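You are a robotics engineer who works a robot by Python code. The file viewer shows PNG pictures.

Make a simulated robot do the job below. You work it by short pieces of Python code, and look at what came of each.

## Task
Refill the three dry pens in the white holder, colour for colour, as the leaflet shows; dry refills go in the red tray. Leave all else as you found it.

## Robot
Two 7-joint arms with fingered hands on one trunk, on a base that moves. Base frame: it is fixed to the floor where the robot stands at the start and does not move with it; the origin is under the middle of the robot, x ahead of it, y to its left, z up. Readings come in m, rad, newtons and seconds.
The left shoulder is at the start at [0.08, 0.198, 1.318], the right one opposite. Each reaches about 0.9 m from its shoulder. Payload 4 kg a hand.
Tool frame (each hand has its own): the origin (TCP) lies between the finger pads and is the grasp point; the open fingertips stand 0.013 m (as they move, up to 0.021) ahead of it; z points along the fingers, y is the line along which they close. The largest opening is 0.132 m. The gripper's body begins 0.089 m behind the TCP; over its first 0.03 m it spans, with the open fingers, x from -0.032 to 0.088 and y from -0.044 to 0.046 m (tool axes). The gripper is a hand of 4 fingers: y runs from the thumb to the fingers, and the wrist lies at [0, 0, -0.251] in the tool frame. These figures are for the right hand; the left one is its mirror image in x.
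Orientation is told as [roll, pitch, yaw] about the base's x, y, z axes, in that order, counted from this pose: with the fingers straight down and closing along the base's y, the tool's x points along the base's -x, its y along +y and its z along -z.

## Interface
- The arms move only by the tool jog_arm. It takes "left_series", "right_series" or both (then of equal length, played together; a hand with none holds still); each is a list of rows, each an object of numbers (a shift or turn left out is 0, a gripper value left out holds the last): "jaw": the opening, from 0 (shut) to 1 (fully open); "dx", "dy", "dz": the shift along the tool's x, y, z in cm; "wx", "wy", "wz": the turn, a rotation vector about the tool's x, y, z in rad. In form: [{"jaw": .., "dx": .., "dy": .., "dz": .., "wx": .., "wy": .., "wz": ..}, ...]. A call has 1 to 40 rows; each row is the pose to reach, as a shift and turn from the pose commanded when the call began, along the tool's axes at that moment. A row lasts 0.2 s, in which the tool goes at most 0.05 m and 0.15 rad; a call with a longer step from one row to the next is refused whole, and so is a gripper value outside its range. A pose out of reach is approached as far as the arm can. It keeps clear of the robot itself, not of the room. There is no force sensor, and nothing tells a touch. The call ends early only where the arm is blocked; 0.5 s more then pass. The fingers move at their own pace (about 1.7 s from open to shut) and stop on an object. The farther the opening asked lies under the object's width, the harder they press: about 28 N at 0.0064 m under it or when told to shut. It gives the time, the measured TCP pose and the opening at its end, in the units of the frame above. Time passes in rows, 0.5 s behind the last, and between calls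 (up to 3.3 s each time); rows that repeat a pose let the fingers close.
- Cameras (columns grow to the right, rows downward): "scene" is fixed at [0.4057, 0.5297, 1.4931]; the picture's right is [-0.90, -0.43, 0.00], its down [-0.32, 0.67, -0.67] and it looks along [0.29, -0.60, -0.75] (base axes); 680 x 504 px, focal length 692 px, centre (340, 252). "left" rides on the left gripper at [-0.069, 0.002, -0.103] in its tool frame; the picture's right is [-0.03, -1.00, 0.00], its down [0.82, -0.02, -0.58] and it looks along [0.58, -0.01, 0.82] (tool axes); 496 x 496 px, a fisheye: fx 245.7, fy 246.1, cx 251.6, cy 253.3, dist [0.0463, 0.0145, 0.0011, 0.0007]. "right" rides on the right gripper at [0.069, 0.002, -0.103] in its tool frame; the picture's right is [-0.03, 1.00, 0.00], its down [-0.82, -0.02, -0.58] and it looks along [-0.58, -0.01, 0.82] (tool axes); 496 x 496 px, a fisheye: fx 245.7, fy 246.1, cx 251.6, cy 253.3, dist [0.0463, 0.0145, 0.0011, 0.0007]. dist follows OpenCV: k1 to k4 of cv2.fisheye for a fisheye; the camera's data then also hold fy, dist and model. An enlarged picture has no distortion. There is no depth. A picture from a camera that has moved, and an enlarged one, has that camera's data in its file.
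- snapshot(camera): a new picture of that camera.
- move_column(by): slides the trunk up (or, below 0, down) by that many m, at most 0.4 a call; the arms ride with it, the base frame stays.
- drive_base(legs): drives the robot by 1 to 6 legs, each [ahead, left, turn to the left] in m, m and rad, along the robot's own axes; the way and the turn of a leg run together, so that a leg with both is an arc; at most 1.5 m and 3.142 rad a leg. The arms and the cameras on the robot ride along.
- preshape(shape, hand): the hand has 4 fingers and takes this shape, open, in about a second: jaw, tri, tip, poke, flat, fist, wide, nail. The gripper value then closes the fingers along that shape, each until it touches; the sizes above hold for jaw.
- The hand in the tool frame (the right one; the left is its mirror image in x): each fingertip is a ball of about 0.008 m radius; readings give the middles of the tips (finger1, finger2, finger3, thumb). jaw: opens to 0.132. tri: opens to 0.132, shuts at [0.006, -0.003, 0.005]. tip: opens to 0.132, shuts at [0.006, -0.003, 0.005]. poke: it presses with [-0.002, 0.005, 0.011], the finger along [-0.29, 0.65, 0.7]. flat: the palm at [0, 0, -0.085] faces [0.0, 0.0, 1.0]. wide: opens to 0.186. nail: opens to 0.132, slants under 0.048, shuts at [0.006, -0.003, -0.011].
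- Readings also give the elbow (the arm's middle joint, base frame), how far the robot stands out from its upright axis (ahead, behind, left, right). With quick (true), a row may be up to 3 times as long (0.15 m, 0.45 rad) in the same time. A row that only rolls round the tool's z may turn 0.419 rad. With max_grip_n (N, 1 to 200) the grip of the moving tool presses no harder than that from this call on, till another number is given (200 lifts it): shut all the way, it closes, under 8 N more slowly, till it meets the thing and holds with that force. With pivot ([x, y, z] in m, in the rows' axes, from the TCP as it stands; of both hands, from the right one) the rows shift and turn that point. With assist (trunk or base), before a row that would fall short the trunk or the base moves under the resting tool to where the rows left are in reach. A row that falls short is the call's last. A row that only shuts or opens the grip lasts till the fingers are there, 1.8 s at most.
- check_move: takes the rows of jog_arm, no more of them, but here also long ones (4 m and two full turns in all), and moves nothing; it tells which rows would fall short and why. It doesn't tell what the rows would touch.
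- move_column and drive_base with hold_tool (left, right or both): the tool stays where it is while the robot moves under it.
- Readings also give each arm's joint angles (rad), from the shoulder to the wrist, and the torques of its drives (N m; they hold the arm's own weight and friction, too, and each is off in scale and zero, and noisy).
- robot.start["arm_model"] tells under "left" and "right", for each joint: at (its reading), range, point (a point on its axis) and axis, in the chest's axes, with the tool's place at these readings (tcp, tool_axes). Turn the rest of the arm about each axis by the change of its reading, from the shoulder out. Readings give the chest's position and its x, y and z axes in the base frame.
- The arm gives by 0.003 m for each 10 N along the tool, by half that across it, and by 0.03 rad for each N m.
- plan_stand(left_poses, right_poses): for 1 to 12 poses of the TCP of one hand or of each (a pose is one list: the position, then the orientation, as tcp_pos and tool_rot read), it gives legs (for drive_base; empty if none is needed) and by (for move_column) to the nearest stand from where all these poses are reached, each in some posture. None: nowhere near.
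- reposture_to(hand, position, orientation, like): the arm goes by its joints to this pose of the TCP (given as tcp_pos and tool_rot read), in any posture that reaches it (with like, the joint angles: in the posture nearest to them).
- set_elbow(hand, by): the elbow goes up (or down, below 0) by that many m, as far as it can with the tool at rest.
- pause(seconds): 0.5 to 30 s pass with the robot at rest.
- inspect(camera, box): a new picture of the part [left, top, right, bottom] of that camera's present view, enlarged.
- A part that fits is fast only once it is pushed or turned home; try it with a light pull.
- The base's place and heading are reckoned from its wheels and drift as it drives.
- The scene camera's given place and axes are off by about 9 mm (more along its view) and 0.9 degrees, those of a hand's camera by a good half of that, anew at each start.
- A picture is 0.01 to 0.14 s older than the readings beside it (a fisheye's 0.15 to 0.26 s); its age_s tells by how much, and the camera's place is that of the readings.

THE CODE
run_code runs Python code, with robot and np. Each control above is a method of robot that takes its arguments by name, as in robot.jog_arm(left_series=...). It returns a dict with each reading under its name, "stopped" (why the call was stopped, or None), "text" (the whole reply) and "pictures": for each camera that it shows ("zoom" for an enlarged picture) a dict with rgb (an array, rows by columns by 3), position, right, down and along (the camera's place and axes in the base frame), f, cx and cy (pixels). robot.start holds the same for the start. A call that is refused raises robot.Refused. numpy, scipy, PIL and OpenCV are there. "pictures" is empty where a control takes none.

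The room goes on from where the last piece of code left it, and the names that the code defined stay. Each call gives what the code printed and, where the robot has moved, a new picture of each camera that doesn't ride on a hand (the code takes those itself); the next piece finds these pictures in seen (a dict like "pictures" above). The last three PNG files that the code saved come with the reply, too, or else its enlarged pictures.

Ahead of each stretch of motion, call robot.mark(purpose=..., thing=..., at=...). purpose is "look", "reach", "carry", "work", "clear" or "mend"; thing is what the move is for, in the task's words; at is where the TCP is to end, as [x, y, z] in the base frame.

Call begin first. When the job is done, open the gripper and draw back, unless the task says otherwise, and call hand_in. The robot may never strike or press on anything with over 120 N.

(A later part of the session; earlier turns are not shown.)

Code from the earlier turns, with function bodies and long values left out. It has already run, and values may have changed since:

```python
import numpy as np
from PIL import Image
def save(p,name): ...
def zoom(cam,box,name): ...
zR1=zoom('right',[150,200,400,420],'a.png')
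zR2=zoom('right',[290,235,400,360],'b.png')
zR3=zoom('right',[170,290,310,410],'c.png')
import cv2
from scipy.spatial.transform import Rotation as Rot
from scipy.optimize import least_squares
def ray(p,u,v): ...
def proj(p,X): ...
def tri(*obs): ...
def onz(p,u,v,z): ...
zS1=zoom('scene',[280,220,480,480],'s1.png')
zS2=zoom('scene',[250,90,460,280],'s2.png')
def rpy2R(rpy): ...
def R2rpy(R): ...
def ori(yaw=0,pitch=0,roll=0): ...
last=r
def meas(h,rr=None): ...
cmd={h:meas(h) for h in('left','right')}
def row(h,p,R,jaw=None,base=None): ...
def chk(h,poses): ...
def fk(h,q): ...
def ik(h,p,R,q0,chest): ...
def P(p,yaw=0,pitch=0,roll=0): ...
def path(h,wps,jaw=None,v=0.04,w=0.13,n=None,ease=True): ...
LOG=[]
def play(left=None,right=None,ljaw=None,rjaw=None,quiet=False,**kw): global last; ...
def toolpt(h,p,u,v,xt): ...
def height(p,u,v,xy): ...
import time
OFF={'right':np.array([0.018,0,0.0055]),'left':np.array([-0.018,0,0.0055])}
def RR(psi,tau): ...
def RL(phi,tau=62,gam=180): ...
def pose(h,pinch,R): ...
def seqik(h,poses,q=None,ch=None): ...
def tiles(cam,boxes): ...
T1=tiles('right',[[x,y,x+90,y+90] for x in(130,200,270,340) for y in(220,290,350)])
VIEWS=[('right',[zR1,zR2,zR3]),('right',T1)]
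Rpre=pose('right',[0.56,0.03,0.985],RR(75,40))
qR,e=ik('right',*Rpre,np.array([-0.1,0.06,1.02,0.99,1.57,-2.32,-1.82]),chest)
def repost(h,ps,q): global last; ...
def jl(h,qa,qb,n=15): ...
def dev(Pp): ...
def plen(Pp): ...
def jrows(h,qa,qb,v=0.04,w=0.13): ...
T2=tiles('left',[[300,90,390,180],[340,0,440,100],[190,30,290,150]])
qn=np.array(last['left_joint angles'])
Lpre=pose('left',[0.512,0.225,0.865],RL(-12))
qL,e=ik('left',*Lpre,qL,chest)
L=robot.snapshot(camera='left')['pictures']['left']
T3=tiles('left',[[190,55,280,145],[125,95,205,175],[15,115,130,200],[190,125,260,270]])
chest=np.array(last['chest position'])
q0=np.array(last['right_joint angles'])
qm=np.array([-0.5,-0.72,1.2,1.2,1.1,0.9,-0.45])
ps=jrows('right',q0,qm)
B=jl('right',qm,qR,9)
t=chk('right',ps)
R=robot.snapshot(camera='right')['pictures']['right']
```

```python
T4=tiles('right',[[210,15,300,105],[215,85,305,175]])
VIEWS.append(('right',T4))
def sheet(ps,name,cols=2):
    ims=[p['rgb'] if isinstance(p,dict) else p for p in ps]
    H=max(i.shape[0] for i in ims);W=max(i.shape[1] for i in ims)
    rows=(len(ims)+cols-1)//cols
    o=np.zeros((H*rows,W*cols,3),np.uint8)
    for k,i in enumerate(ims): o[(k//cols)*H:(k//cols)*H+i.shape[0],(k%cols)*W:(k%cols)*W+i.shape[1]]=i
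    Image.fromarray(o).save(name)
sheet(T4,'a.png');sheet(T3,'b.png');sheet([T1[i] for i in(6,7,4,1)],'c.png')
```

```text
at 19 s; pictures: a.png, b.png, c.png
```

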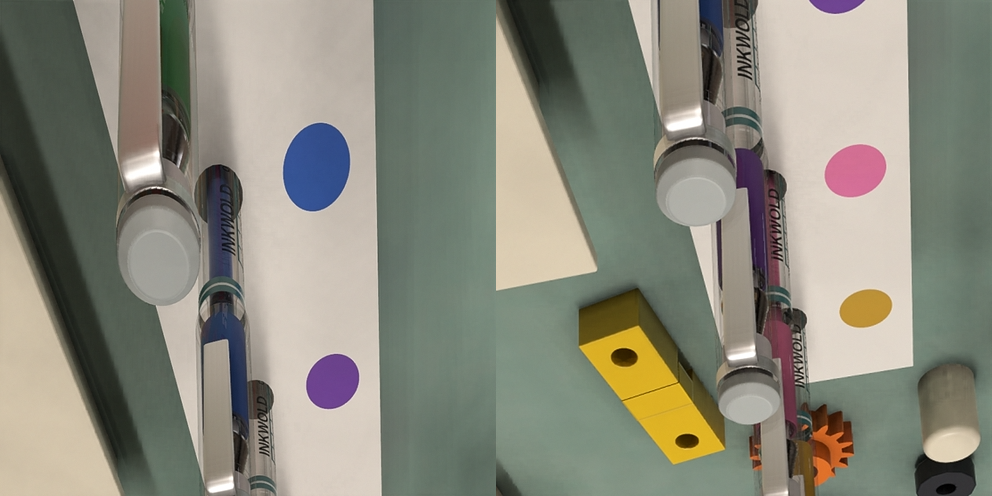

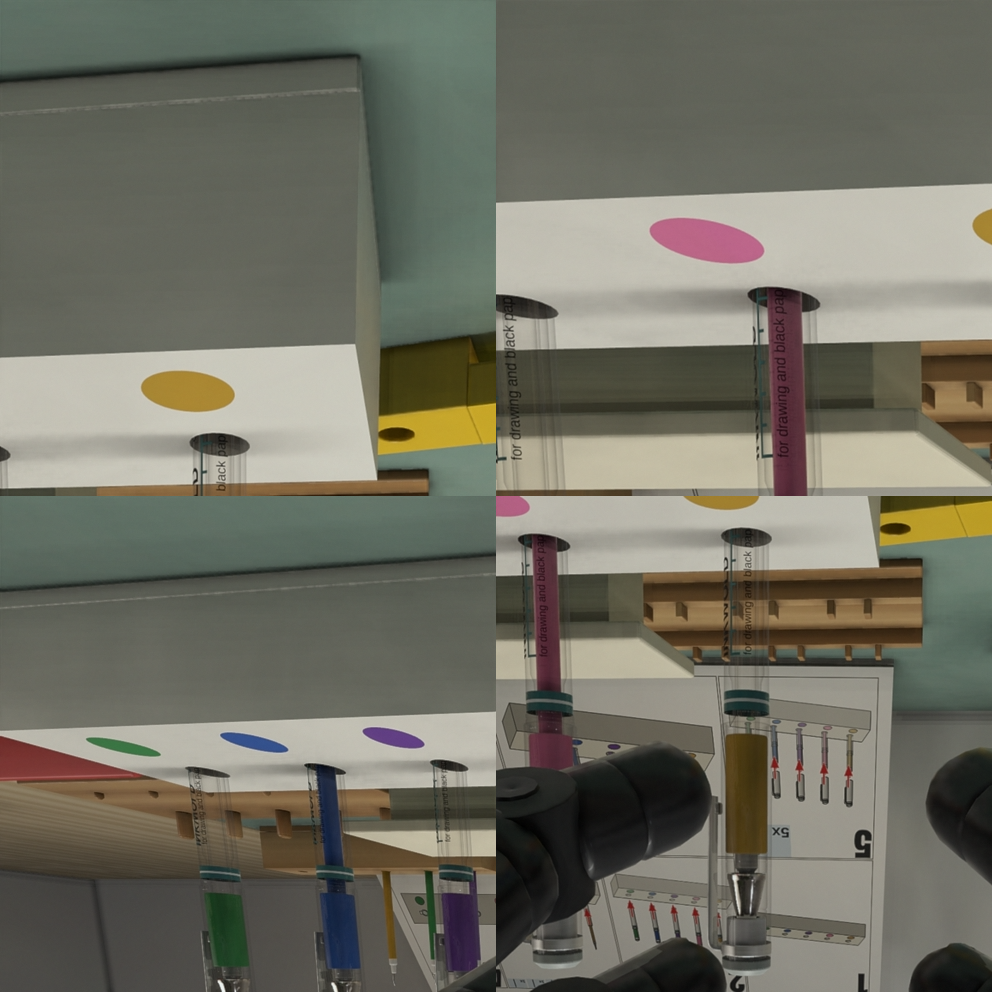

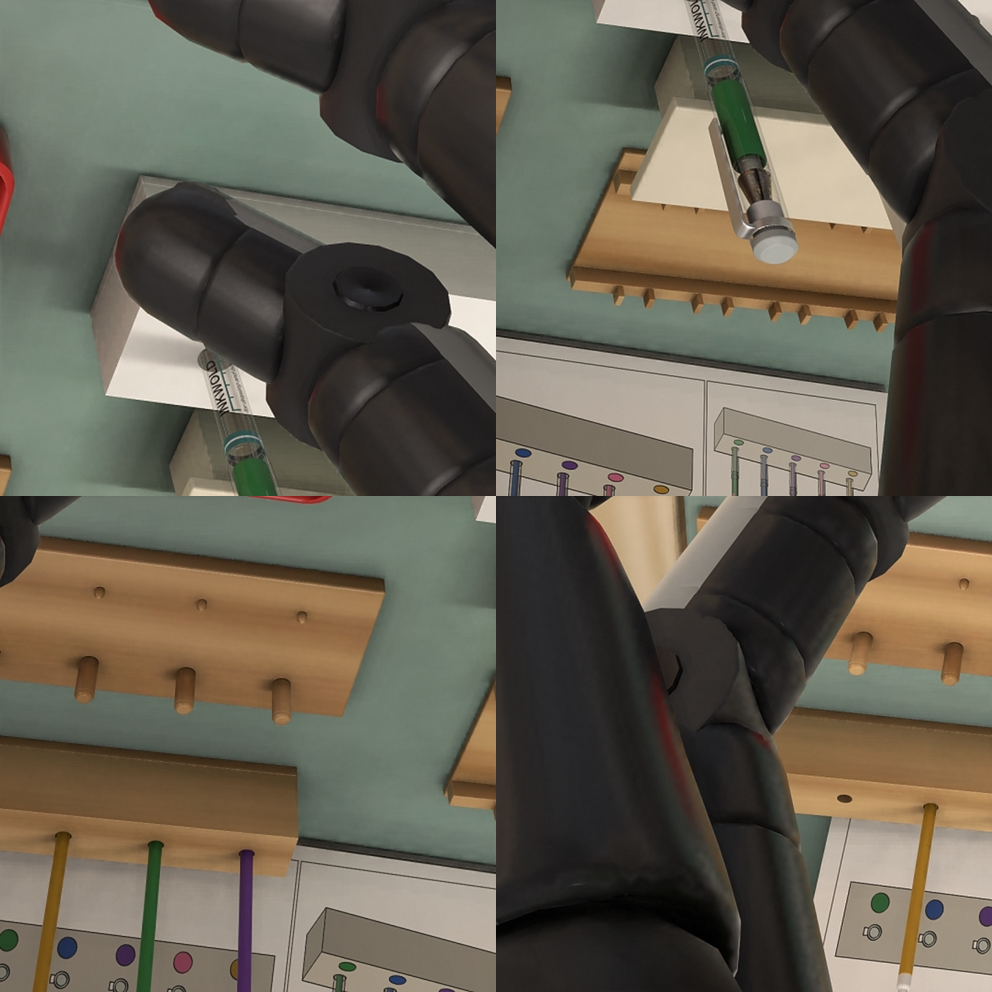

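```python
from scipy import ndimage as ndi
def blob(p,u,v,tol=None,rad=70):
    im=p['rgb'].astype(float);u=int(u);v=int(v)
    c=np.median(im[v-2:v+3,u-2:u+3].reshape(-1,3),0)
    x0,y0=max(u-rad,0),max(v-rad,0)
    sub=ndi.gaussian_filter(im[y0:v+rad,x0:u+rad],(0.7,0.7,0))
    d=np.linalg.norm(sub-c,axis=2)
    tol=tol or 0.5*np.percentile(d,70)
    lab,_=ndi.label(d<tol);m=ndi.binary_fill_holes(lab==lab[v-y0,u-x0])
    yy,xx=np.nonzero(m)
    return xx.mean()+x0+0.5,yy.mean()+y0+0.5
OBS=[]
def ob(cam,p,name,u,v,auto=False,s=1.0,**k):
    if auto:
        a,b=blob(p,u,v,**k)
        if np.hypot(a-u,b-v)>4: print('auto off',name,u,v,a,b)
        else: u,v=a,b
    OBS.append((cam,p,name,u,v,s))
for n,u,v in[('d0',446,163),('d1',411,217),('d2',373,275),('d3',333,337),('d4',290,404)]: ob('scene',zS1,n,u,v,True,0.5,rad=22)
for n,u,v in[('h0',413,148),('h1',378,201),('h2',339,257),('h3',298,319),('h4',254,384),('cFm',485,142),('cFp',285,457),('cBp',194,406),('t0',428,41.5),('t1',389,96),('t2',348,153.5),('creamF',223,278)]: ob('scene',zS1,n,u,v)
ob('scene',zS1,'yA',135,397,True,rad=13);ob('scene',zS1,'yB',97,481,True,rad=13)
for n,a,b in [('r0',(167,287),(355,265)),('r1',(207,245),(297,264)),('r2',(246,205),(239,263)),('r3',(282,166),(181,262)),('r4',(317,129),(123,260)),
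  ('rt0',(159,145),(367,426)),('rt1',(202,104),(299,426)),('rt2',(243,66),(231,425)),
  ('P0',(296,356),(366,180)),('P1',(334,311),(304,179)),('P2',(370,268),(242,177)),('P3',(404,228),(179,176)),('P4',(438,189),(115,175)),('bc0',(369,459),(422,95)),('bc1',(551,221),(63,85))]:
    ob('scene',zS2,n,*a,s=1.5);ob('right',zR3,n,*b,s=1.5)
ob('right',zR2,'d0',175,147,True,0.7,rad=28)
for n,u,v in[('h0',162,187),('cFm',114,120),('cBm',89,219),('t0',241,387)]: ob('right',zR2,n,u,v)
ob('right',T1[6],'cBm',106,394);ob('right',T1[7],'t0',278,248)
for n,u,v in[('P0',283,222),('P1',184,212),('P2',85,200),('r0',247,357),('r1',156,349),('r2',63,339),('bc0',384,94)]: ob('right',T1[4],n,u,v,s=1.5)
ob('right',T1[1],'r3',348,302)
ob('right',T4[0],'d1',316,166,True,0.7);ob('right',T4[0],'d2',332,381,True,0.7,rad=42);ob('right',T4[0],'t0',160,262,s=2)
ob('right',T4[1],'d3',359,170,True,0.7,rad=45);ob('right',T4[1],'d4',369,308,True,0.7,rad=38)
for n,u,v in[('cFp',417,366),('yA',128,357),('yB',191,441),('t1',202,200),('t2',252,405),('creamF',101,270)]: ob('right',T4[1],n,u,v,s=1.5)
ob('left',T3[0],'d4',188,391,True,0.7,tol=45)
for n,u,v in[('cFp',355,344),('cBp',377,480),('h4',219,444),('yB',397,434),('botFp',360,56)]: ob('left',T3[0],n,u,v)
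ob('left',T3[1],'d3',211,240,True,0.7,tol=45);ob('left',T3[1],'h3',288,299)
for n,u,v in[('d0',123,251),('d1',254,246),('d2',393,242)]: ob('left',T3[2],n,u,v,True,0.7,tol=50,rad=45)
ob('left',T2[0],'d3',338,63,s=1.5);ob('left',T2[0],'d4',153,332,True,0.7,tol=45)
ob('left',T2[0],'h4',102,250);ob('left',T2[0],'cFp',105,488);ob('left',T2[0],'botFp',233,473,s=2)
ob('left',T2[1],'d2',146,239,True,0.7,tol=45,rad=45);ob('left',T2[1],'d3',39,393,True,0.7,tol=40,rad=28);ob('left',T2[1],'h2',105,211)
CAL={c:np.zeros(6) for c in('scene','left','right')}
def cal(cam,p,x=None,dv=None):
    x=CAL[cam] if x is None else x
    if dv is not None:x=x+dv
    C=np.array([p['right'],p['down'],p['along']]).T
    U,_,Vt=np.linalg.svd(C);C=U@Vt
    C2=C@Rot.from_rotvec(x[3:]).as_matrix()
    o=dict(p);o['position']=np.array(p['position'])+C@x[:3];o['right'],o['down'],o['along']=C2.T
    return o
def holder_pt(hp,n):
    x,y,z,th,s,d,a,b,f,bk,ht,tz=hp
    e=np.array([np.sin(th),np.cos(th),0]);g=np.array([np.cos(th),-np.sin(th),0]);O=np.array([x,y,z])
    if n[0]=='h':return O+e*s*int(n[1])
    if n[0]=='d':return O+e*s*int(n[1])-g*d
    if n=='botFp':return O+e*(4*s+b)-g*f+[0,0,tz]
    return O+e*(-a if n[2]=='m' else 4*s+b)+g*(-f if n[1]=='F' else bk)
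isH=lambda n:(n[0] in'hd' and n[1:].isdigit()) or n in('cFm','cFp','cBm','cBp','botFp')
PT={}
HP=np.array([0.553,-0.002,0.80,0.095,0.05,0.023,0.03,0.03,0.04,0.02,0.1,-0.035])
TOOLOBS=[]
def bundle(verbose=True):
    global HP
    names=sorted({o[2] for o in OBS if not isH(o[2])})
    for n in names:
        if n not in PT: PT[n]=tri(*[(cal(o[0],o[1]),o[3],o[4]) for o in OBS if o[2]==n])[0]
    vk=lambda o:(o[0],tuple(np.round(o[1]['position'],4)))
    views=sorted({vk(o) for o in OBS if o[0]!='scene'})
    cams=['scene','left','right']
    x0=np.r_[np.concatenate([CAL[c] for c in cams]),HP,np.concatenate([PT[n] for n in names]),np.zeros(6*len(views))]
    i1=30+3*len(names)
    def res(x,det=False):
        out=[];cache={}
        for o in OBS:
            cam,p,n,u,v,s=o
            X=holder_pt(x[18:30],n) if isH(n) else x[30+3*names.index(n):33+3*names.index(n)]
            if id(p) not in cache:
                dv=None if cam=='scene' else x[i1+6*views.index(vk(o)):i1+6*views.index(vk(o))+6]
                cache[id(p)]=cal(cam,p,x[6*cams.index(cam):6*cams.index(cam)+6],dv)
            e=proj(cache[id(p)],X)-[u,v];out.append(e/s)
            if det and np.linalg.norm(e/s)>2.5:print('  big',cam,n,e.round(1))
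        for cam,p,X,u,v,s in TOOLOBS:
            e=proj(cal(cam,p,x[6*cams.index(cam):6*cams.index(cam)+6]),X)-[u,v];out.append(e/s)
            if det:print('  tool',cam,e.round(1))
        out=np.concatenate(out)
        if det:print('rms',np.sqrt((out**2).mean()))
        pri=np.r_[x[:3]/0.01,x[3:6]/0.015,x[6:9]/0.005,x[9:12]/0.009,x[12:15]/0.005,x[15:18]/0.009,(x[28]-0.1)]
        return np.r_[out,pri,x[i1:]/np.tile([3e-4]*3+[6e-4]*3,len(views))]
    s=least_squares(res,x0,loss='soft_l1',f_scale=1.5,x_scale=1e-3)
    x=s.x
    for k,c in enumerate(cams):CAL[c]=x[6*k:6*k+6]
    HP=x[18:30]
    for k,n in enumerate(names):PT[n]=x[30+3*k:33+3*k]
    cov=np.linalg.pinv(s.jac.T@s.jac);sd=np.sqrt(np.diag(cov))
    res(x,True)
    for k,c in enumerate(cams):print(c,CAL[c],'+-',sd[6*k:6*k+6])
    print('HP',HP,'+-',sd[18:22])
    if verbose:
        for k,n in enumerate(names):print(n,PT[n],sd[30+3*k:33+3*k])
        print(x[i1:].reshape(-1,6)*1000)
bundle()
```

```text
big scene yB [ 65.9 -69.3]
  big right yB [ -0.6 -67.7]
  big left cFp [0.2 2.7]
  big left yB [2.7 0.3]
  big left d2 [-3.7 -0.9]
  big left h2 [-3.6 -0.6]
rms 7.749831105776818
scene [-0.0057  0.0045  0.0055  0.0141 -0.0025 -0.0046] +- [0.0044 0.0037 0.0047 0.004  0.0047 0.003 ]
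left [ 0.0041 -0.004   0.0008 -0.0193 -0.0016  0.0047] +- [0.001  0.0015 0.0007 0.0041 0.0027 0.0015]
right [-0.0052 -0.0019 -0.0063 -0.0082 -0.0095  0.0122] +- [0.0021 0.0013 0.0015 0.0032 0.0032 0.0031]
HP [ 0.5638 -0.0086  0.7989  0.0887  0.0502  0.0243  0.0296  0.0302  0.0382  0.0222  0.1    -0.04  ] +- [0.0017 0.0015 0.002  0.003 ]
P0 [ 0.7168 -0.0928  0.7852] [0.0031 0.0027 0.0024]
P1 [ 0.7133 -0.1331  0.7856] [0.0031 0.003  0.0024]
P2 [ 0.7097 -0.173   0.7856] [0.0031 0.0034 0.0025]
P3 [ 0.7067 -0.2135  0.7853] [0.0032 0.0039 0.0028]
P4 [ 0.7027 -0.2537  0.7858] [0.0032 0.0043 0.0029]
bc0 [ 0.6574 -0.0583  0.7665] [0.0026 0.0022 0.0025]
bc1 [ 0.639  -0.278   0.7664] [0.0028 0.0045 0.0032]
creamF [0.6255 0.142  0.8104] [0.0024 0.0008 0.002 ]
r0 [ 0.7994 -0.1004  0.7959] [0.0038 0.0029 0.0024]
r1 [ 0.7959 -0.1405  0.7962] [0.0038 0.0032 0.0025]
r2 [ 0.7919 -0.1808  0.7964] [0.0038 0.0036 0.0025]
r3 [ 0.7888 -0.2211  0.7964] [0.0039 0.0039 0.0026]
r4 [ 0.7853 -0.2613  0.7959] [0.0039 0.0045 0.0029]
rt0 [ 0.7984 -0.1007  0.8944] [0.0038 0.0029 0.0017]
rt1 [ 0.7947 -0.1404  0.8947] [0.0038 0.0032 0.0017]
rt2 [ 0.791  -0.1799  0.8947] [0.0038 0.0036 0.0018]
t0 [ 0.5631 -0.0082  0.9021] [0.0018 0.0015 0.0012]
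t1 [0.5675 0.0424 0.9021] [0.0019 0.0013 0.0013]
t2 [0.5722 0.0914 0.902 ] [0.002  0.0011 0.0013]
yA [0.646  0.2176 0.775 ] [0.0027 0.0007 0.0024]
yB [0.6241 0.2221 0.7838] [0.0026 0.0008 0.0021]
[[-0.0454  0.0806 -0.0907  0.1767 -0.6129  0.38  ]
 [ 0.0587 -0.0941  0.0936 -0.2297  0.6006 -0.355 ]
 [ 0.4145  0.4757 -0.2015 -1.0962  0.7484 -0.2428]
 [-0.3751 -0.8862  0.1633  1.8234 -0.7437  0.2123]
 [-0.0322  0.0683  0.013  -0.1444 -0.0368  0.0683]]
at 19 s; pictures: none, as the robot has not moved
```

```python
OBS[:]=[(o[0],o[1],'yA' if (o[0]=='left' and o[2]=='yB') else o[2],*o[3:]) for o in OBS]
PT.pop('yB');bundle(False)
def tipsW(h,gap=None):
    p,R=meas(h);g=(last[h+'_finger_gap'] if gap is None else gap)/2+0.008
    sg=1 if h=='right' else -1
    return [p+R@np.array([sg*sx*0.018,sy*g,0.0052]) for sx,sy in((1,1),(-1,1),(-1,-1),(1,-1))]
def circ(im,p,X,r,col=(255,0,0),sc=1):
    c=proj(p,X);d=np.array(X)-p['position'];n=d/np.linalg.norm(d)
    a=np.cross(n,[0.3,0.2,0.9]);a/=np.linalg.norm(a);b=np.cross(n,a)
    pts=np.array([proj(p,X+r*(a*np.cos(t)+b*np.sin(t))) for t in np.linspace(0,2*np.pi,40)])
    cv2.polylines(im,[np.round((pts*sc-0.5)*16).astype(np.int32)],True,col,1,cv2.LINE_AA,4)
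def bright(p,g=0.55): return np.ascontiguousarray((255*(p['rgb']/255.)**g).astype(np.uint8))
FT={}
ims=[]
for h in('left','right'):
    FT[h]=tiles(h,[[175,180,325,300]])[0]
    im=bright(FT[h])
    for X in tipsW(h):circ(im,cal(h,FT[h]),X,0.008)
    ims.append(cv2.resize(im,None,fx=1.5,fy=1.5,interpolation=cv2.INTER_CUBIC))
sheet(ims,'a.png')
FS=tiles('scene',[[370,150,470,240],[335,370,435,460]])
ims=[]
for h,p in zip(('right','left'),FS):
    im=bright(p,0.7)
    for X in tipsW(h):circ(im,cal('scene',p),X,0.008)
    ims.append(im)
sheet(ims,'b.png')
```

```text
big left cFp [-0.   2.5]
  big left d2 [-3.9 -1.3]
  big left h2 [-3.8 -0.7]
rms 0.7688988010945232
scene [-0.0013  0.0032  0.0069  0.012  -0.0069 -0.0053] +- [0.0041 0.0032 0.0045 0.0035 0.0044 0.0028]
left [ 0.0038 -0.0031  0.0013 -0.0187 -0.0015  0.0034] +- [0.001  0.0014 0.0007 0.0037 0.0027 0.0014]
right [-0.0039 -0.0022 -0.0049 -0.0107 -0.007   0.0102] +- [0.002  0.0013 0.0014 0.003  0.003  0.0029]
HP [ 0.5629 -0.007   0.8005  0.0864  0.0498  0.0241  0.0295  0.0299  0.0379  0.0221  0.1    -0.0395] +- [0.0017 0.0014 0.0019 0.0028]
at 19 s; pictures: a.png, b.png
```

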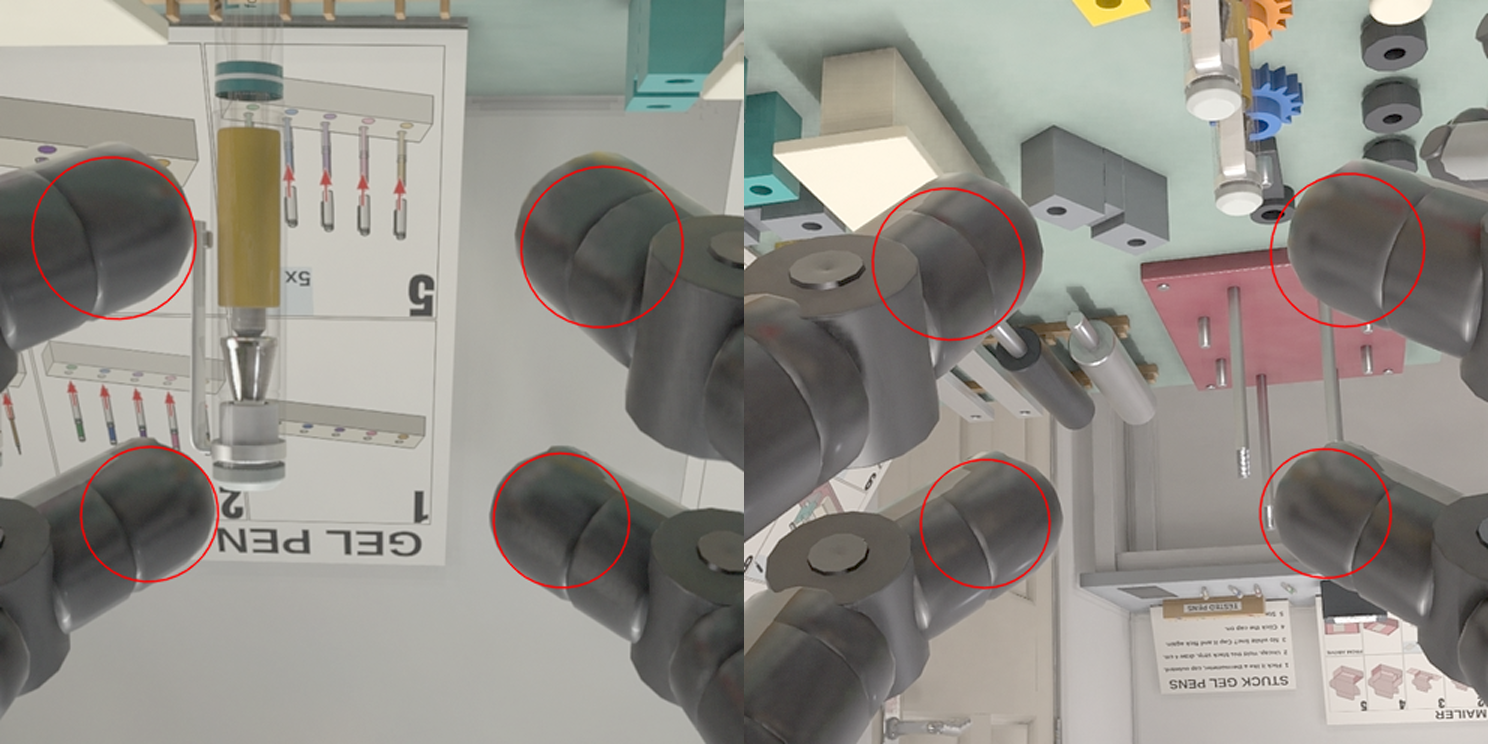

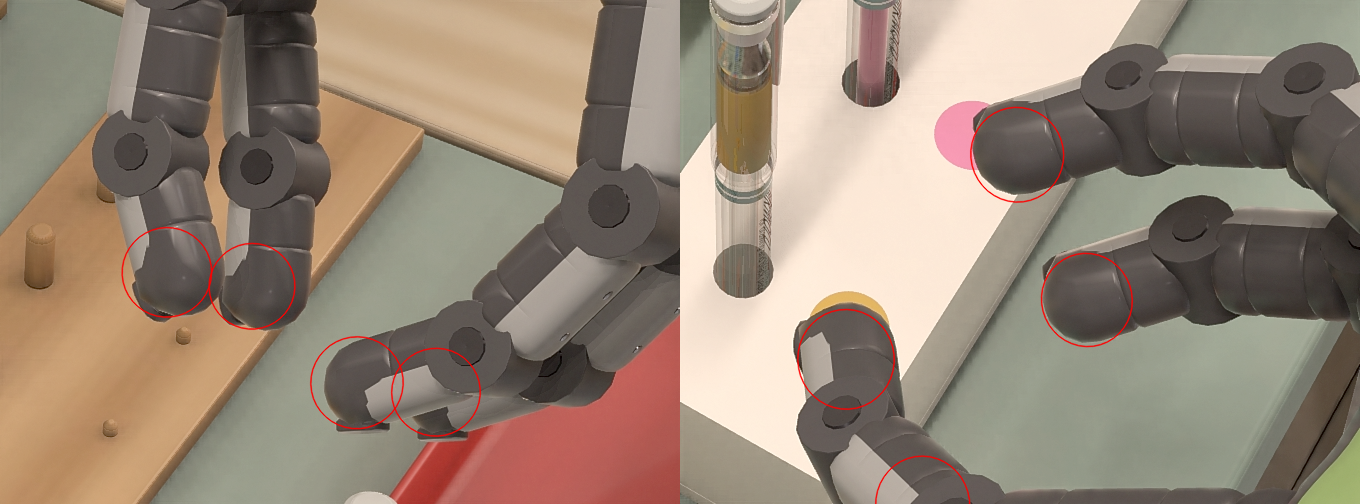

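```python
TOOLOBS.clear()
def addtip(cam,p,h,offs,sc,s):
    pc=cal(cam,p);pr=[proj(pc,X) for X in tipsW(h)]
    for (uu,vv),(du,dv) in offs:
        k=int(np.argmin([np.linalg.norm(a-np.array([uu,vv])/sc) for a in pr]))
        TOOLOBS.append((cam,p,tipsW(h)[k],pr[k][0]+du/sc,pr[k][1]+dv/sc,np.array(s)))
addtip('left',FT['left'],'left',[((114,238),(-2,-6)),((602,247),(-5,-8)),((149,514),(-1,-3)),((561,520),(-3,-1))],1.5,(1.5,4))
addtip('right',FT['right'],'right',[((205,264),(18,-8)),((604,250),(17,-5)),((241,524),(12,-3)),((582,513),(14,-2))],1.5,(1.5,4))
addtip('scene',FS[0],'right',[((167,272),(7,-2)),((252,286),(10,-1)),((357,383),(12,-2))],1,(2,2))
addtip('scene',FS[1],'left',[((337,154),(-1,-6)),((407,299),(2,-4))],1,(2,2))
bundle()
```

```text
big left d3 [-4.1 -0.5]
  big left d2 [-4.4 -1.2]
  big left h2 [-4.4 -0.2]
  tool left [-0.1  3.3]
  tool left [1.5 4.7]
  tool left [-0.8  1.2]
  tool left [ 0.2 -0.2]
  tool right [-0.9  2.8]
  tool right [-0.7  0.8]
  tool right [ 1.  -0.2]
  tool right [-0.6 -1.1]
  tool scene [ 1.8 -0.1]
  tool scene [-1.7 -0.1]
  tool scene [-3.7  0.5]
  tool scene [4.5 2.6]
  tool scene [0.5 1.2]
rms 0.8279117429727078
scene [-0.0029  0.0053  0.0063  0.014  -0.0065 -0.0105] +- [0.002  0.0014 0.001  0.0019 0.0028 0.0014]
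left [ 0.0037 -0.003   0.0011 -0.0189  0.0011  0.0034] +- [0.0003 0.0006 0.0004 0.0033 0.0019 0.0013]
right [-0.0062 -0.0016 -0.0051 -0.0098 -0.0025  0.0107] +- [0.0003 0.0005 0.0005 0.0019 0.0018 0.0022]
HP [ 0.5639 -0.0073  0.8     0.0825  0.05    0.0242  0.0296  0.0299  0.038   0.022   0.1    -0.0396] +- [0.0005 0.0004 0.0004 0.0018]
P0 [ 0.7171 -0.0902  0.786 ] [0.0012 0.0009 0.0011]
P1 [ 0.7139 -0.1305  0.7863] [0.0013 0.0009 0.0011]
P2 [ 0.7106 -0.1703  0.786 ] [0.0014 0.0009 0.0012]
P3 [ 0.708  -0.2109  0.7856] [0.0015 0.0014 0.0016]
P4 [ 0.7043 -0.2511  0.786 ] [0.0016 0.0015 0.0016]
bc0 [ 0.6576 -0.0561  0.7676] [0.001  0.0007 0.0011]
bc1 [ 0.6408 -0.2755  0.7667] [0.0016 0.0015 0.0018]
creamF [0.6244 0.1434 0.8113] [0.0006 0.0006 0.0007]
r0 [ 0.7997 -0.0974  0.7966] [0.0013 0.001  0.0012]
r1 [ 0.7965 -0.1375  0.7968] [0.0014 0.001  0.0012]
r2 [ 0.7928 -0.1777  0.7967] [0.0015 0.0011 0.0013]
r3 [ 0.79   -0.2179  0.7966] [0.0016 0.0011 0.0013]
r4 [ 0.7869 -0.2582  0.796 ] [0.0018 0.0016 0.0017]
rt0 [ 0.7989 -0.098   0.8947] [0.0012 0.0011 0.0011]
rt1 [ 0.7956 -0.1378  0.8949] [0.0013 0.0012 0.0011]
rt2 [ 0.7922 -0.1773  0.8946] [0.0014 0.0013 0.0012]
t0 [ 0.5633 -0.007   0.9026] [0.0004 0.0004 0.0005]
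t1 [0.5674 0.0435 0.9026] [0.0004 0.0005 0.0005]
t2 [0.5717 0.0925 0.9025] [0.0004 0.0005 0.0005]
yA [0.6442 0.219  0.7767] [0.0006 0.0004 0.0006]
yB [0.6373 0.2726 0.7761] [0.0007 0.0006 0.0009]
[[ 0.0334 -0.4191 -0.1377  0.6062 -0.3948  0.4713]
 [-0.2027  0.0217  0.233  -0.4758  0.3181 -0.4852]
 [ 0.4386  0.569  -0.2072 -1.1755  0.6971 -0.3471]
 [-0.4296 -0.8438  0.1373  1.363  -0.9367  0.1875]
 [ 0.3673 -0.0381 -0.0256 -0.0365  0.2458  0.2224]]
at 19 s; pictures: none, as the robot has not moved
```

```python
def look(cam,X,half,name=None):
    """zoom around world point X; half = half-size in base px"""
    b=robot.snapshot(camera=cam)['pictures'][cam]
    c=proj(cal(cam,b),X)
    W,Hh=(680,504) if cam=='scene' else (496,496)
    hx=half*W/Hh
    x0=int(np.clip(round(c[0]-hx),0,W-2*hx-1));y0=int(np.clip(round(c[1]-half),0,Hh-2*half-1))
    p=robot.inspect(camera=cam,box=[x0,y0,int(x0+2*hx),int(y0+2*half)])['pictures']['zoom']
    p['cam']=cam
    if name:save(p,name)
    return p
def ruler(p,xy,z0,z1,g=0.7,sc=2,step=0.005,im=None,rad=None):
    pc=cal(p['cam'],p)
    if im is None: im=cv2.resize(bright(p,g),None,fx=sc,fy=sc,interpolation=cv2.INTER_CUBIC)
    side=np.cross(np.r_[xy,0]-np.r_[pc['position'][:2],0],[0,0,1.]);side/=np.linalg.norm(side)
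    for z in np.arange(z0,z1+1e-6,step):
        X=np.r_[xy,z]
        a=proj(pc,X)*sc
        cv2.circle(im,tuple(np.round(a).astype(int)),1,(255,0,0),-1)
        for s in(-1,1):
            b=proj(pc,X+s*side*0.007)*sc;c=proj(pc,X+s*side*0.009)*sc
            cv2.line(im,tuple(np.round(b).astype(int)),tuple(np.round(c).astype(int)),(255,0,0),1,cv2.LINE_AA)
        cv2.putText(im,'%d'%round(z*1000),tuple(np.round(c+[3,4]).astype(int)),cv2.FONT_HERSHEY_SIMPLEX,0.42,(0,0,255),1,cv2.LINE_AA)
    return im
HO=holder_pt(HP,'h4');print(HO)
p=look('left',np.r_[HO[:2],0.872],48)
Image.fromarray(ruler(p,HO[:2],0.83,0.905)).save('a.png')
print(p['f'],np.linalg.norm(cal('left',p)['position']-np.r_[HO[:2],0.872]))
p2=look('left',np.r_[HO[:2],0.82],42)
Image.fromarray(ruler(p2,HO[:2],0.80,0.85)).save('b.png')
```

```text
[0.5803 0.1919 0.8   ]
1202.8 0.19341302119558806
at 19 s; pictures: a.png, b.png
```

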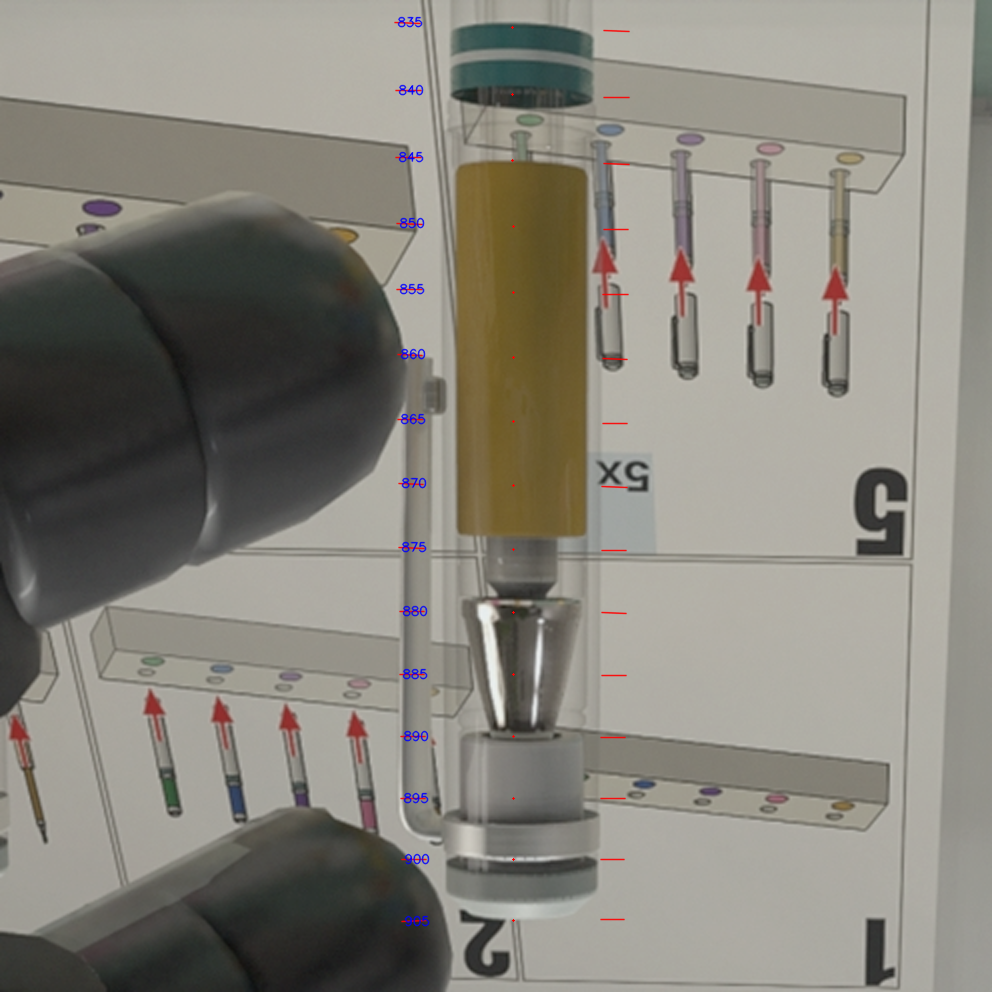

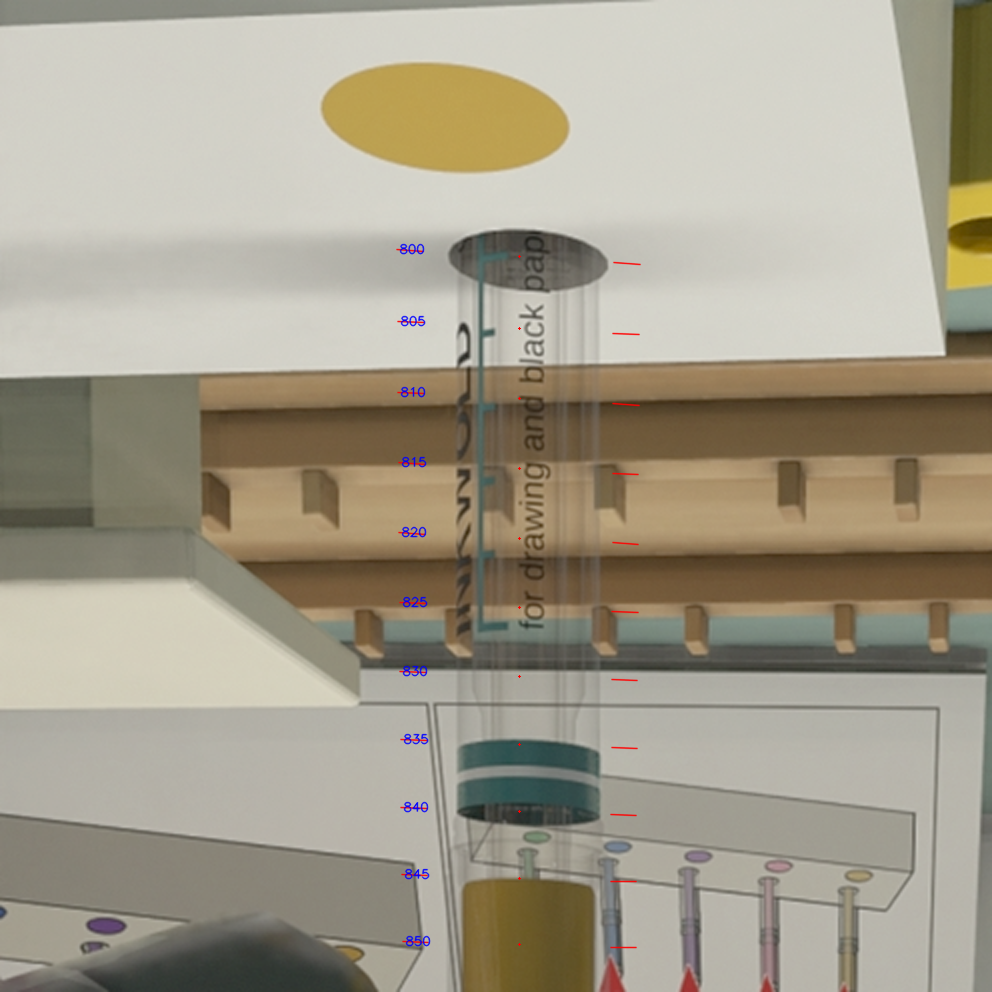

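```python
JW=lambda mm: float(mm/132.1)
def pinchpos(h,rr=None):
    p,R=meas(h,rr);return p+R@OFF[h]
def go(lw=None,rw=None,ljaw=None,rjaw=None,v=0.035,w=0.13,lv=None,check=True,**kw):
    """waypoints as (pinch,R)"""
    lp=path('left',[pose('left',*a) for a in lw],v=lv or v,w=w) if lw else None
    rp=path('right',[pose('right',*a) for a in rw],v=v,w=w) if rw else None
    n=max(len(lp or []),len(rp or []))
    if lw:lp=path('left',[pose('left',*a) for a in lw],v=lv or v,w=w,n=n)
    if rw:rp=path('right',[pose('right',*a) for a in rw],v=v,w=w,n=n)
    return run(lp,rp,ljaw,rjaw,check,**kw)
def run(lp=None,rp=None,ljaw=None,rjaw=None,check=True,**kw):
    n=max(len(lp or []),len(rp or []))
    if check and n:
        a={}
        if lp:a['left_series']=[row('left',*x) for x in lp+[lp[-1]]*(n-len(lp))]
        if rp:a['right_series']=[row('right',*x) for x in rp+[rp[-1]]*(n-len(rp))]
        t=robot.check_move(**a)['text']
        if not t.startswith('every row'):
            print('CHECK FAILED',t);raise RuntimeError('check')
    play(lp,rp,ljaw,rjaw,quiet=True,**kw)
    state()
def state():
    for h in('left','right'):
        p,R=meas(h)
        print(h,'t',last['time'],'pinch',pinchpos(h),'err',np.round((p-cmd[h][0])*1000,1),np.round(Rot.from_matrix(R@cmd[h][1].T).as_rotvec(),3),'gap',last[h+'_finger_gap'],'tips y',[t[1] for t in last[h+'_fingertips']])
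def mark(purpose,thing,h,pinch,R): robot.mark(purpose=purpose,thing=thing,at=list(map(float,pose(h,pinch,R)[0])))
ROW=-np.degrees(HP[3])
RLh=RL(ROW);RRp=RR(90+ROW,40)
AX=np.array([0.5803,0.1926])
mark('reach','orange pen barrel and cap','right',[*AX,0.88],RRp)
go(lw=[([0.535,0.1975,0.826],RLh),([0.556,0.1946,0.817],RLh),([*AX,0.815],RLh)],rw=[([0.574,0.14,0.955],RRp),([AX[0]-0.0005,AX[1]-0.006,0.922],RRp)],ljaw=JW(22),rjaw=JW(22),lv=0.015,v=0.03)
pl=look('left',[*AX,0.84],90);pr=look('right',[*AX,0.89],80)
sheet([bright(pl,0.7),bright(pr,0.7)],'a.png')
```

```text
left t 22.1 pinch [0.5814 0.1948 0.813 ] err [ 1.2  2.2 -2. ] [ 0.001  0.006 -0.   ] gap 0.0223 tips y [0.0183, 0.0189, -0.0189, -0.0187]
right t 22.1 pinch [0.5816 0.1861 0.9222] err [ 1.9 -0.4  0.1] [-0.005  0.004 -0.   ] gap 0.0217 tips y [0.0188, 0.0191, -0.0198, -0.0189]
at 22 s; pictures: scene, a.png
```

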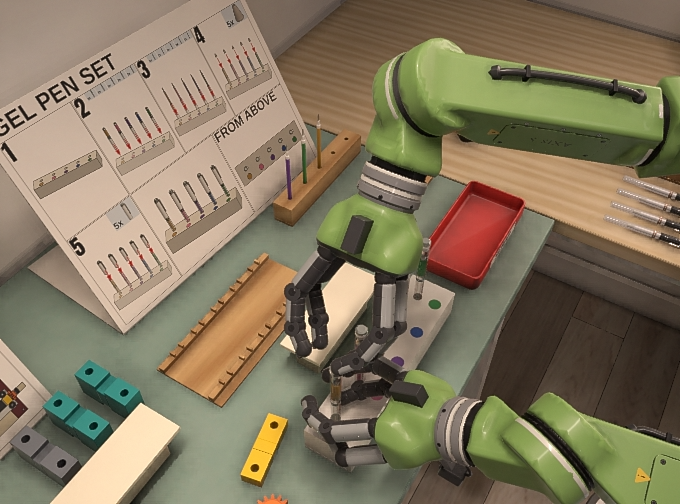

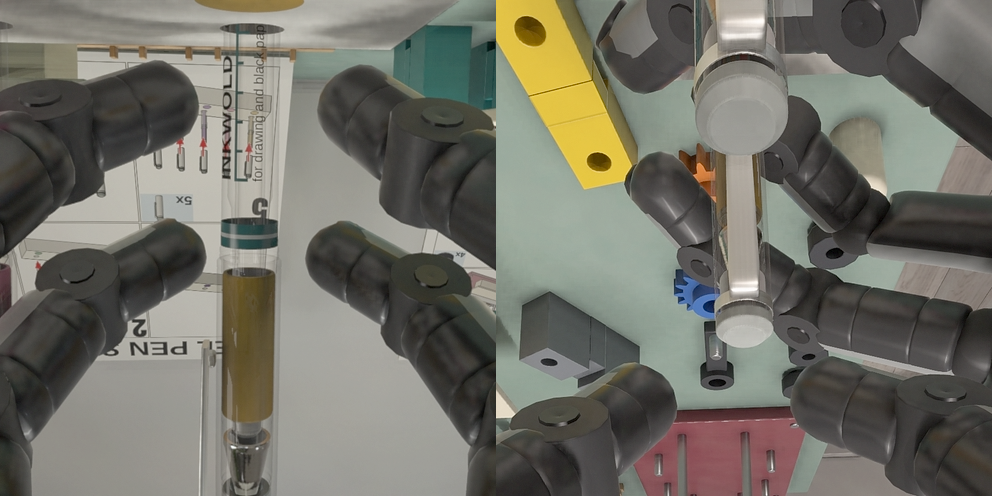

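```python
def camM(p):
    C=np.array([p['right'],p['down'],p['along']]).T
    U,_,Vt=np.linalg.svd(C);return U@Vt
MOUNT={}
for h,pp,rr in(('right',zR1,robot.start),):
    t,Rt=meas(h,rr);MOUNT[h]=(Rt.T@(pp['position']-t),Rt.T@camM(pp))
print(MOUNT)
for h,pp,rr in(('left',T3[0],LOG[2]),('left',FT['left'],LOG[4]),('right',FT['right'],LOG[4]),('left',T2[0],LOG[1])):
    t,Rt=meas(h,rr);print(h,Rt.T@(pp['position']-t),(Rt.T@camM(pp)).T.ravel())
for h in('left','right'):
    pp=robot.snapshot(camera=h)['pictures'][h]
    t,Rt=meas(h);print('now',h,Rt.T@(pp['position']-t),(Rt.T@camM(pp)).T.ravel())
print(pl['position'],pr['position'])
```

```text
{'right': (array([ 0.0713,  0.0029, -0.1029]), array([[-0.0279, -0.8167, -0.5764],
       [ 0.9996, -0.0235, -0.0151],
       [-0.0013, -0.5766,  0.817 ]]))}
left [-0.0692  0.0028 -0.1029] [-0.0235 -0.9997 -0.0007  0.8161 -0.0188 -0.5776  0.5774 -0.0142  0.8163]
left [-0.0693  0.0026 -0.103 ] [-0.0234 -0.9997  0.0009  0.816  -0.0197 -0.5778  0.5776 -0.0128  0.8162]
right [ 0.0698  0.0033 -0.1031] [-0.0255  0.9997 -0.0011 -0.8165 -0.0214 -0.577  -0.5768 -0.0138  0.8168]
left [-0.0675  0.001  -0.1035] [-0.0237 -0.9997  0.0028  0.8166 -0.021  -0.5768  0.5767 -0.0113  0.8169]
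now left [-0.0683  0.0041 -0.1052] [-0.0254 -0.9997 -0.0008  0.8151 -0.0203 -0.579   0.5788 -0.0154  0.8153]
now right [ 0.0698  0.0033 -0.1022] [-0.0243  0.9997  0.0004 -0.8153 -0.0196 -0.5787 -0.5786 -0.0144  0.8155]
[0.4602 0.2007 0.8213] [0.5695 0.0781 0.9719]
at 22 s; pictures: none, as the robot has not moved
```

```python
def orth(M):
    U,_,Vt=np.linalg.svd(M);return U@Vt
MOUNT={'left':(np.array([-0.0693,0.0027,-0.103]),orth(np.array([[-0.0238,-0.9997,0],[0.8162,-0.0197,-0.5775],[0.5775,-0.0137,0.8163]]).T)),
       'right':(np.array([0.0695,0.0029,-0.103]),orth(np.array([[-0.0250,0.9997,0],[-0.8162,-0.0205,-0.5775],[-0.5775,-0.0143,0.8163]]).T))}
def toolfrom(h,p):
    R=camM(p)@MOUNT[h][1].T
    return np.array(p['position'])-R@MOUNT[h][0],R
def now(h):
    return toolfrom(h,robot.snapshot(camera=h)['pictures'][h])
def pinchnow(h):
    p,R=now(h);return p+R@OFF[h]
for h in('left','right'):
    for k in range(2):
        p,R=now(h);print(h,p+R@OFF[h],(p-cmd[h][0])*1000,Rot.from_matrix(R@cmd[h][1].T).as_rotvec())
def overlay(p,hands=(),pens=(),sc=2,g=0.7,gaps={}):
    pc=cal(p['cam'],p)
    im=cv2.resize(bright(p,g),None,fx=sc,fy=sc,interpolation=cv2.INTER_CUBIC)
    for h in hands:
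        t,R=now(h);gg=gaps.get(h,last[h+'_finger_gap'])/2+0.008;sg=1 if h=='right' else -1
        for sy in(-1,1): circ(im,pc,t+R@np.array([sg*0.018,sy*gg,0.0052]),0.008,(0,255,0),sc)
        a=proj(pc,t+R@OFF[h])*sc;cv2.drawMarker(im,tuple(np.round(a).astype(int)),(0,255,0),cv2.MARKER_CROSS,12,1)
    for xy,z0,z1 in pens: ruler(p,np.array(xy),z0,z1,sc=sc,im=im)
    return im
pl=look('left',[*AX,0.825],48);pr=look('right',[*AX,0.90],48)
Image.fromarray(overlay(pl,['left'],[(AX,0.80,0.85)])).save('a.png')
Image.fromarray(overlay(pr,['right'],[(AX,0.88,0.905)])).save('b.png')
```

```text
left [0.5799 0.1937 0.8151] [-0.3354  1.0978  0.1183] [-0.0005  0.0044  0.0015]
left [0.5799 0.1937 0.8151] [-0.3354  1.0978  0.1183] [-0.0005  0.0044  0.0015]
right [0.5812 0.1865 0.9215] [ 1.4611 -0.0332 -0.5609] [-0.0034  0.0033  0.0002]
right [0.5812 0.1865 0.9215] [ 1.4611 -0.0332 -0.5609] [-0.0034  0.0033  0.0002]
at 22 s; pictures: a.png, b.png
```

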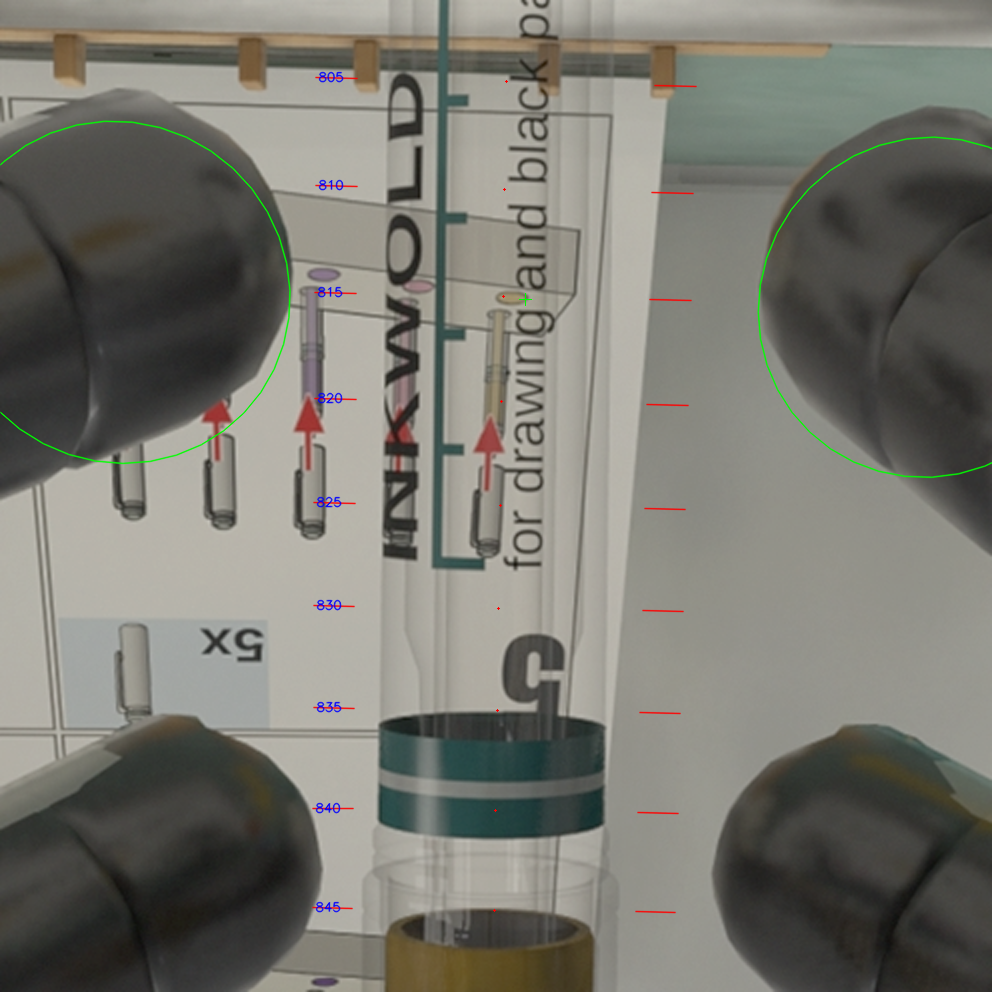

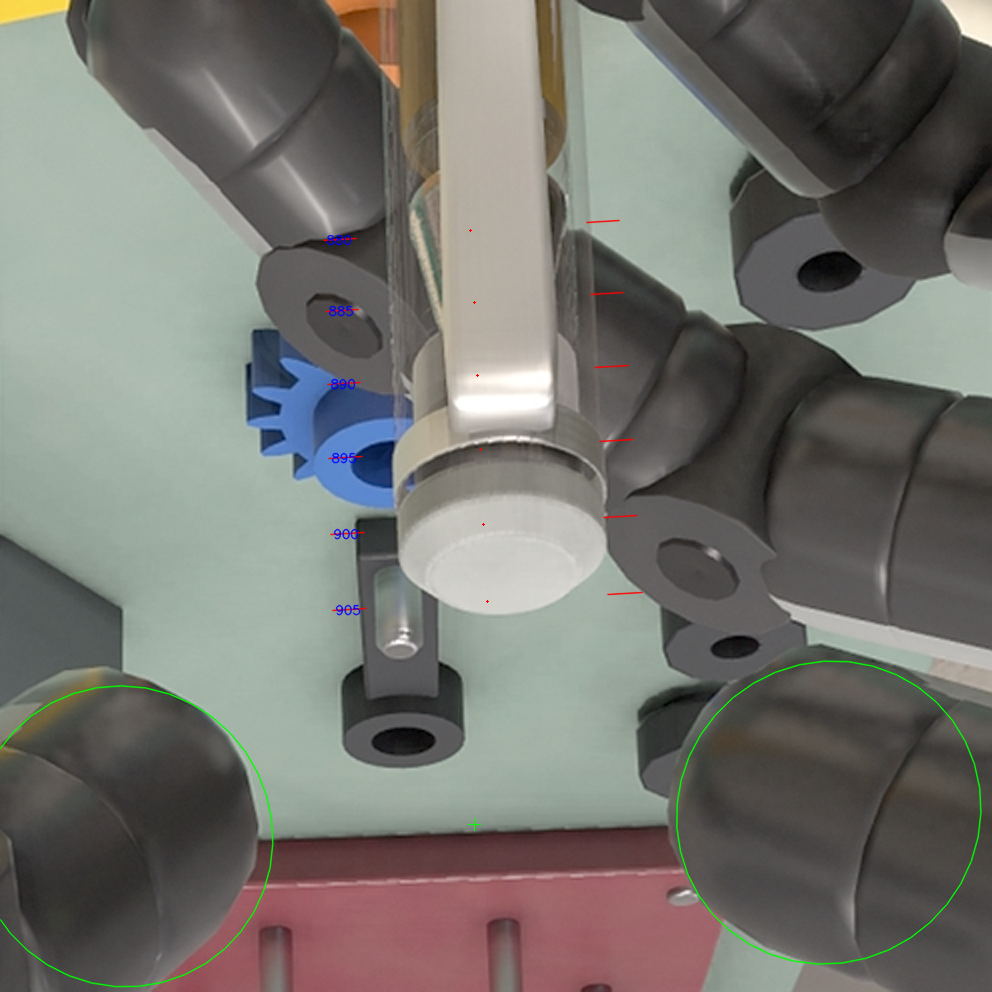

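```python
def cpinch(h): return cmd[h][0]+cmd[h][1]@OFF[h]
def aim(h,target):
    """commanded pinch that should put the real pinch on target"""
    return cpinch(h)+np.array(target)-pinchnow(h)
AX=np.array([0.5795,0.1924])
lt=aim('left',[*AX,0.815]);rt=aim('right',[AX[0]-0.0006,AX[1],0.881])
lp=path('left',[pose('left',lt,RLh)],n=2);lp+= [lp[-1]]*4
rp=path('right',[pose('right',rt+[0,0,0.022],RRp),pose('right',rt,RRp)],v=0.011)
mark('reach','orange pen barrel and cap','right',rt,RRp)
run(lp,rp,ljaw=[JW(16),JW(12.5),JW(12.5),JW(12.5),JW(3.5),JW(3.5)],rjaw=JW(18))
time.sleep(1)
print(pinchnow('left'),pinchnow('right'))
pl=look('left',[*AX,0.85],95);pr=look('right',[*AX,0.885],48)
Image.fromarray(overlay(pl,['right'],[(AX,0.80,0.905)])).save('a.png')
Image.fromarray(overlay(pr,['right'],[(AX,0.88,0.905)])).save('b.png')
```

```text
left t 23.9 pinch [0.5785 0.193  0.8147] err [-1.3  1.7 -0.2] [0.001 0.009 0.001] gap 0.0113 tips y [0.0092, 0.0048, -0.0047, -0.01]
right t 23.9 pinch [0.5765 0.1917 0.8832] err [-0.9 -0.7  1.6] [-0.007  0.001 -0.001] gap 0.0172 tips y [0.0174, 0.0167, -0.0163, -0.0175]
[0.5785 0.1924 0.8146] [0.5782 0.192  0.8826]
at 24 s; pictures: scene, a.png, b.png
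```

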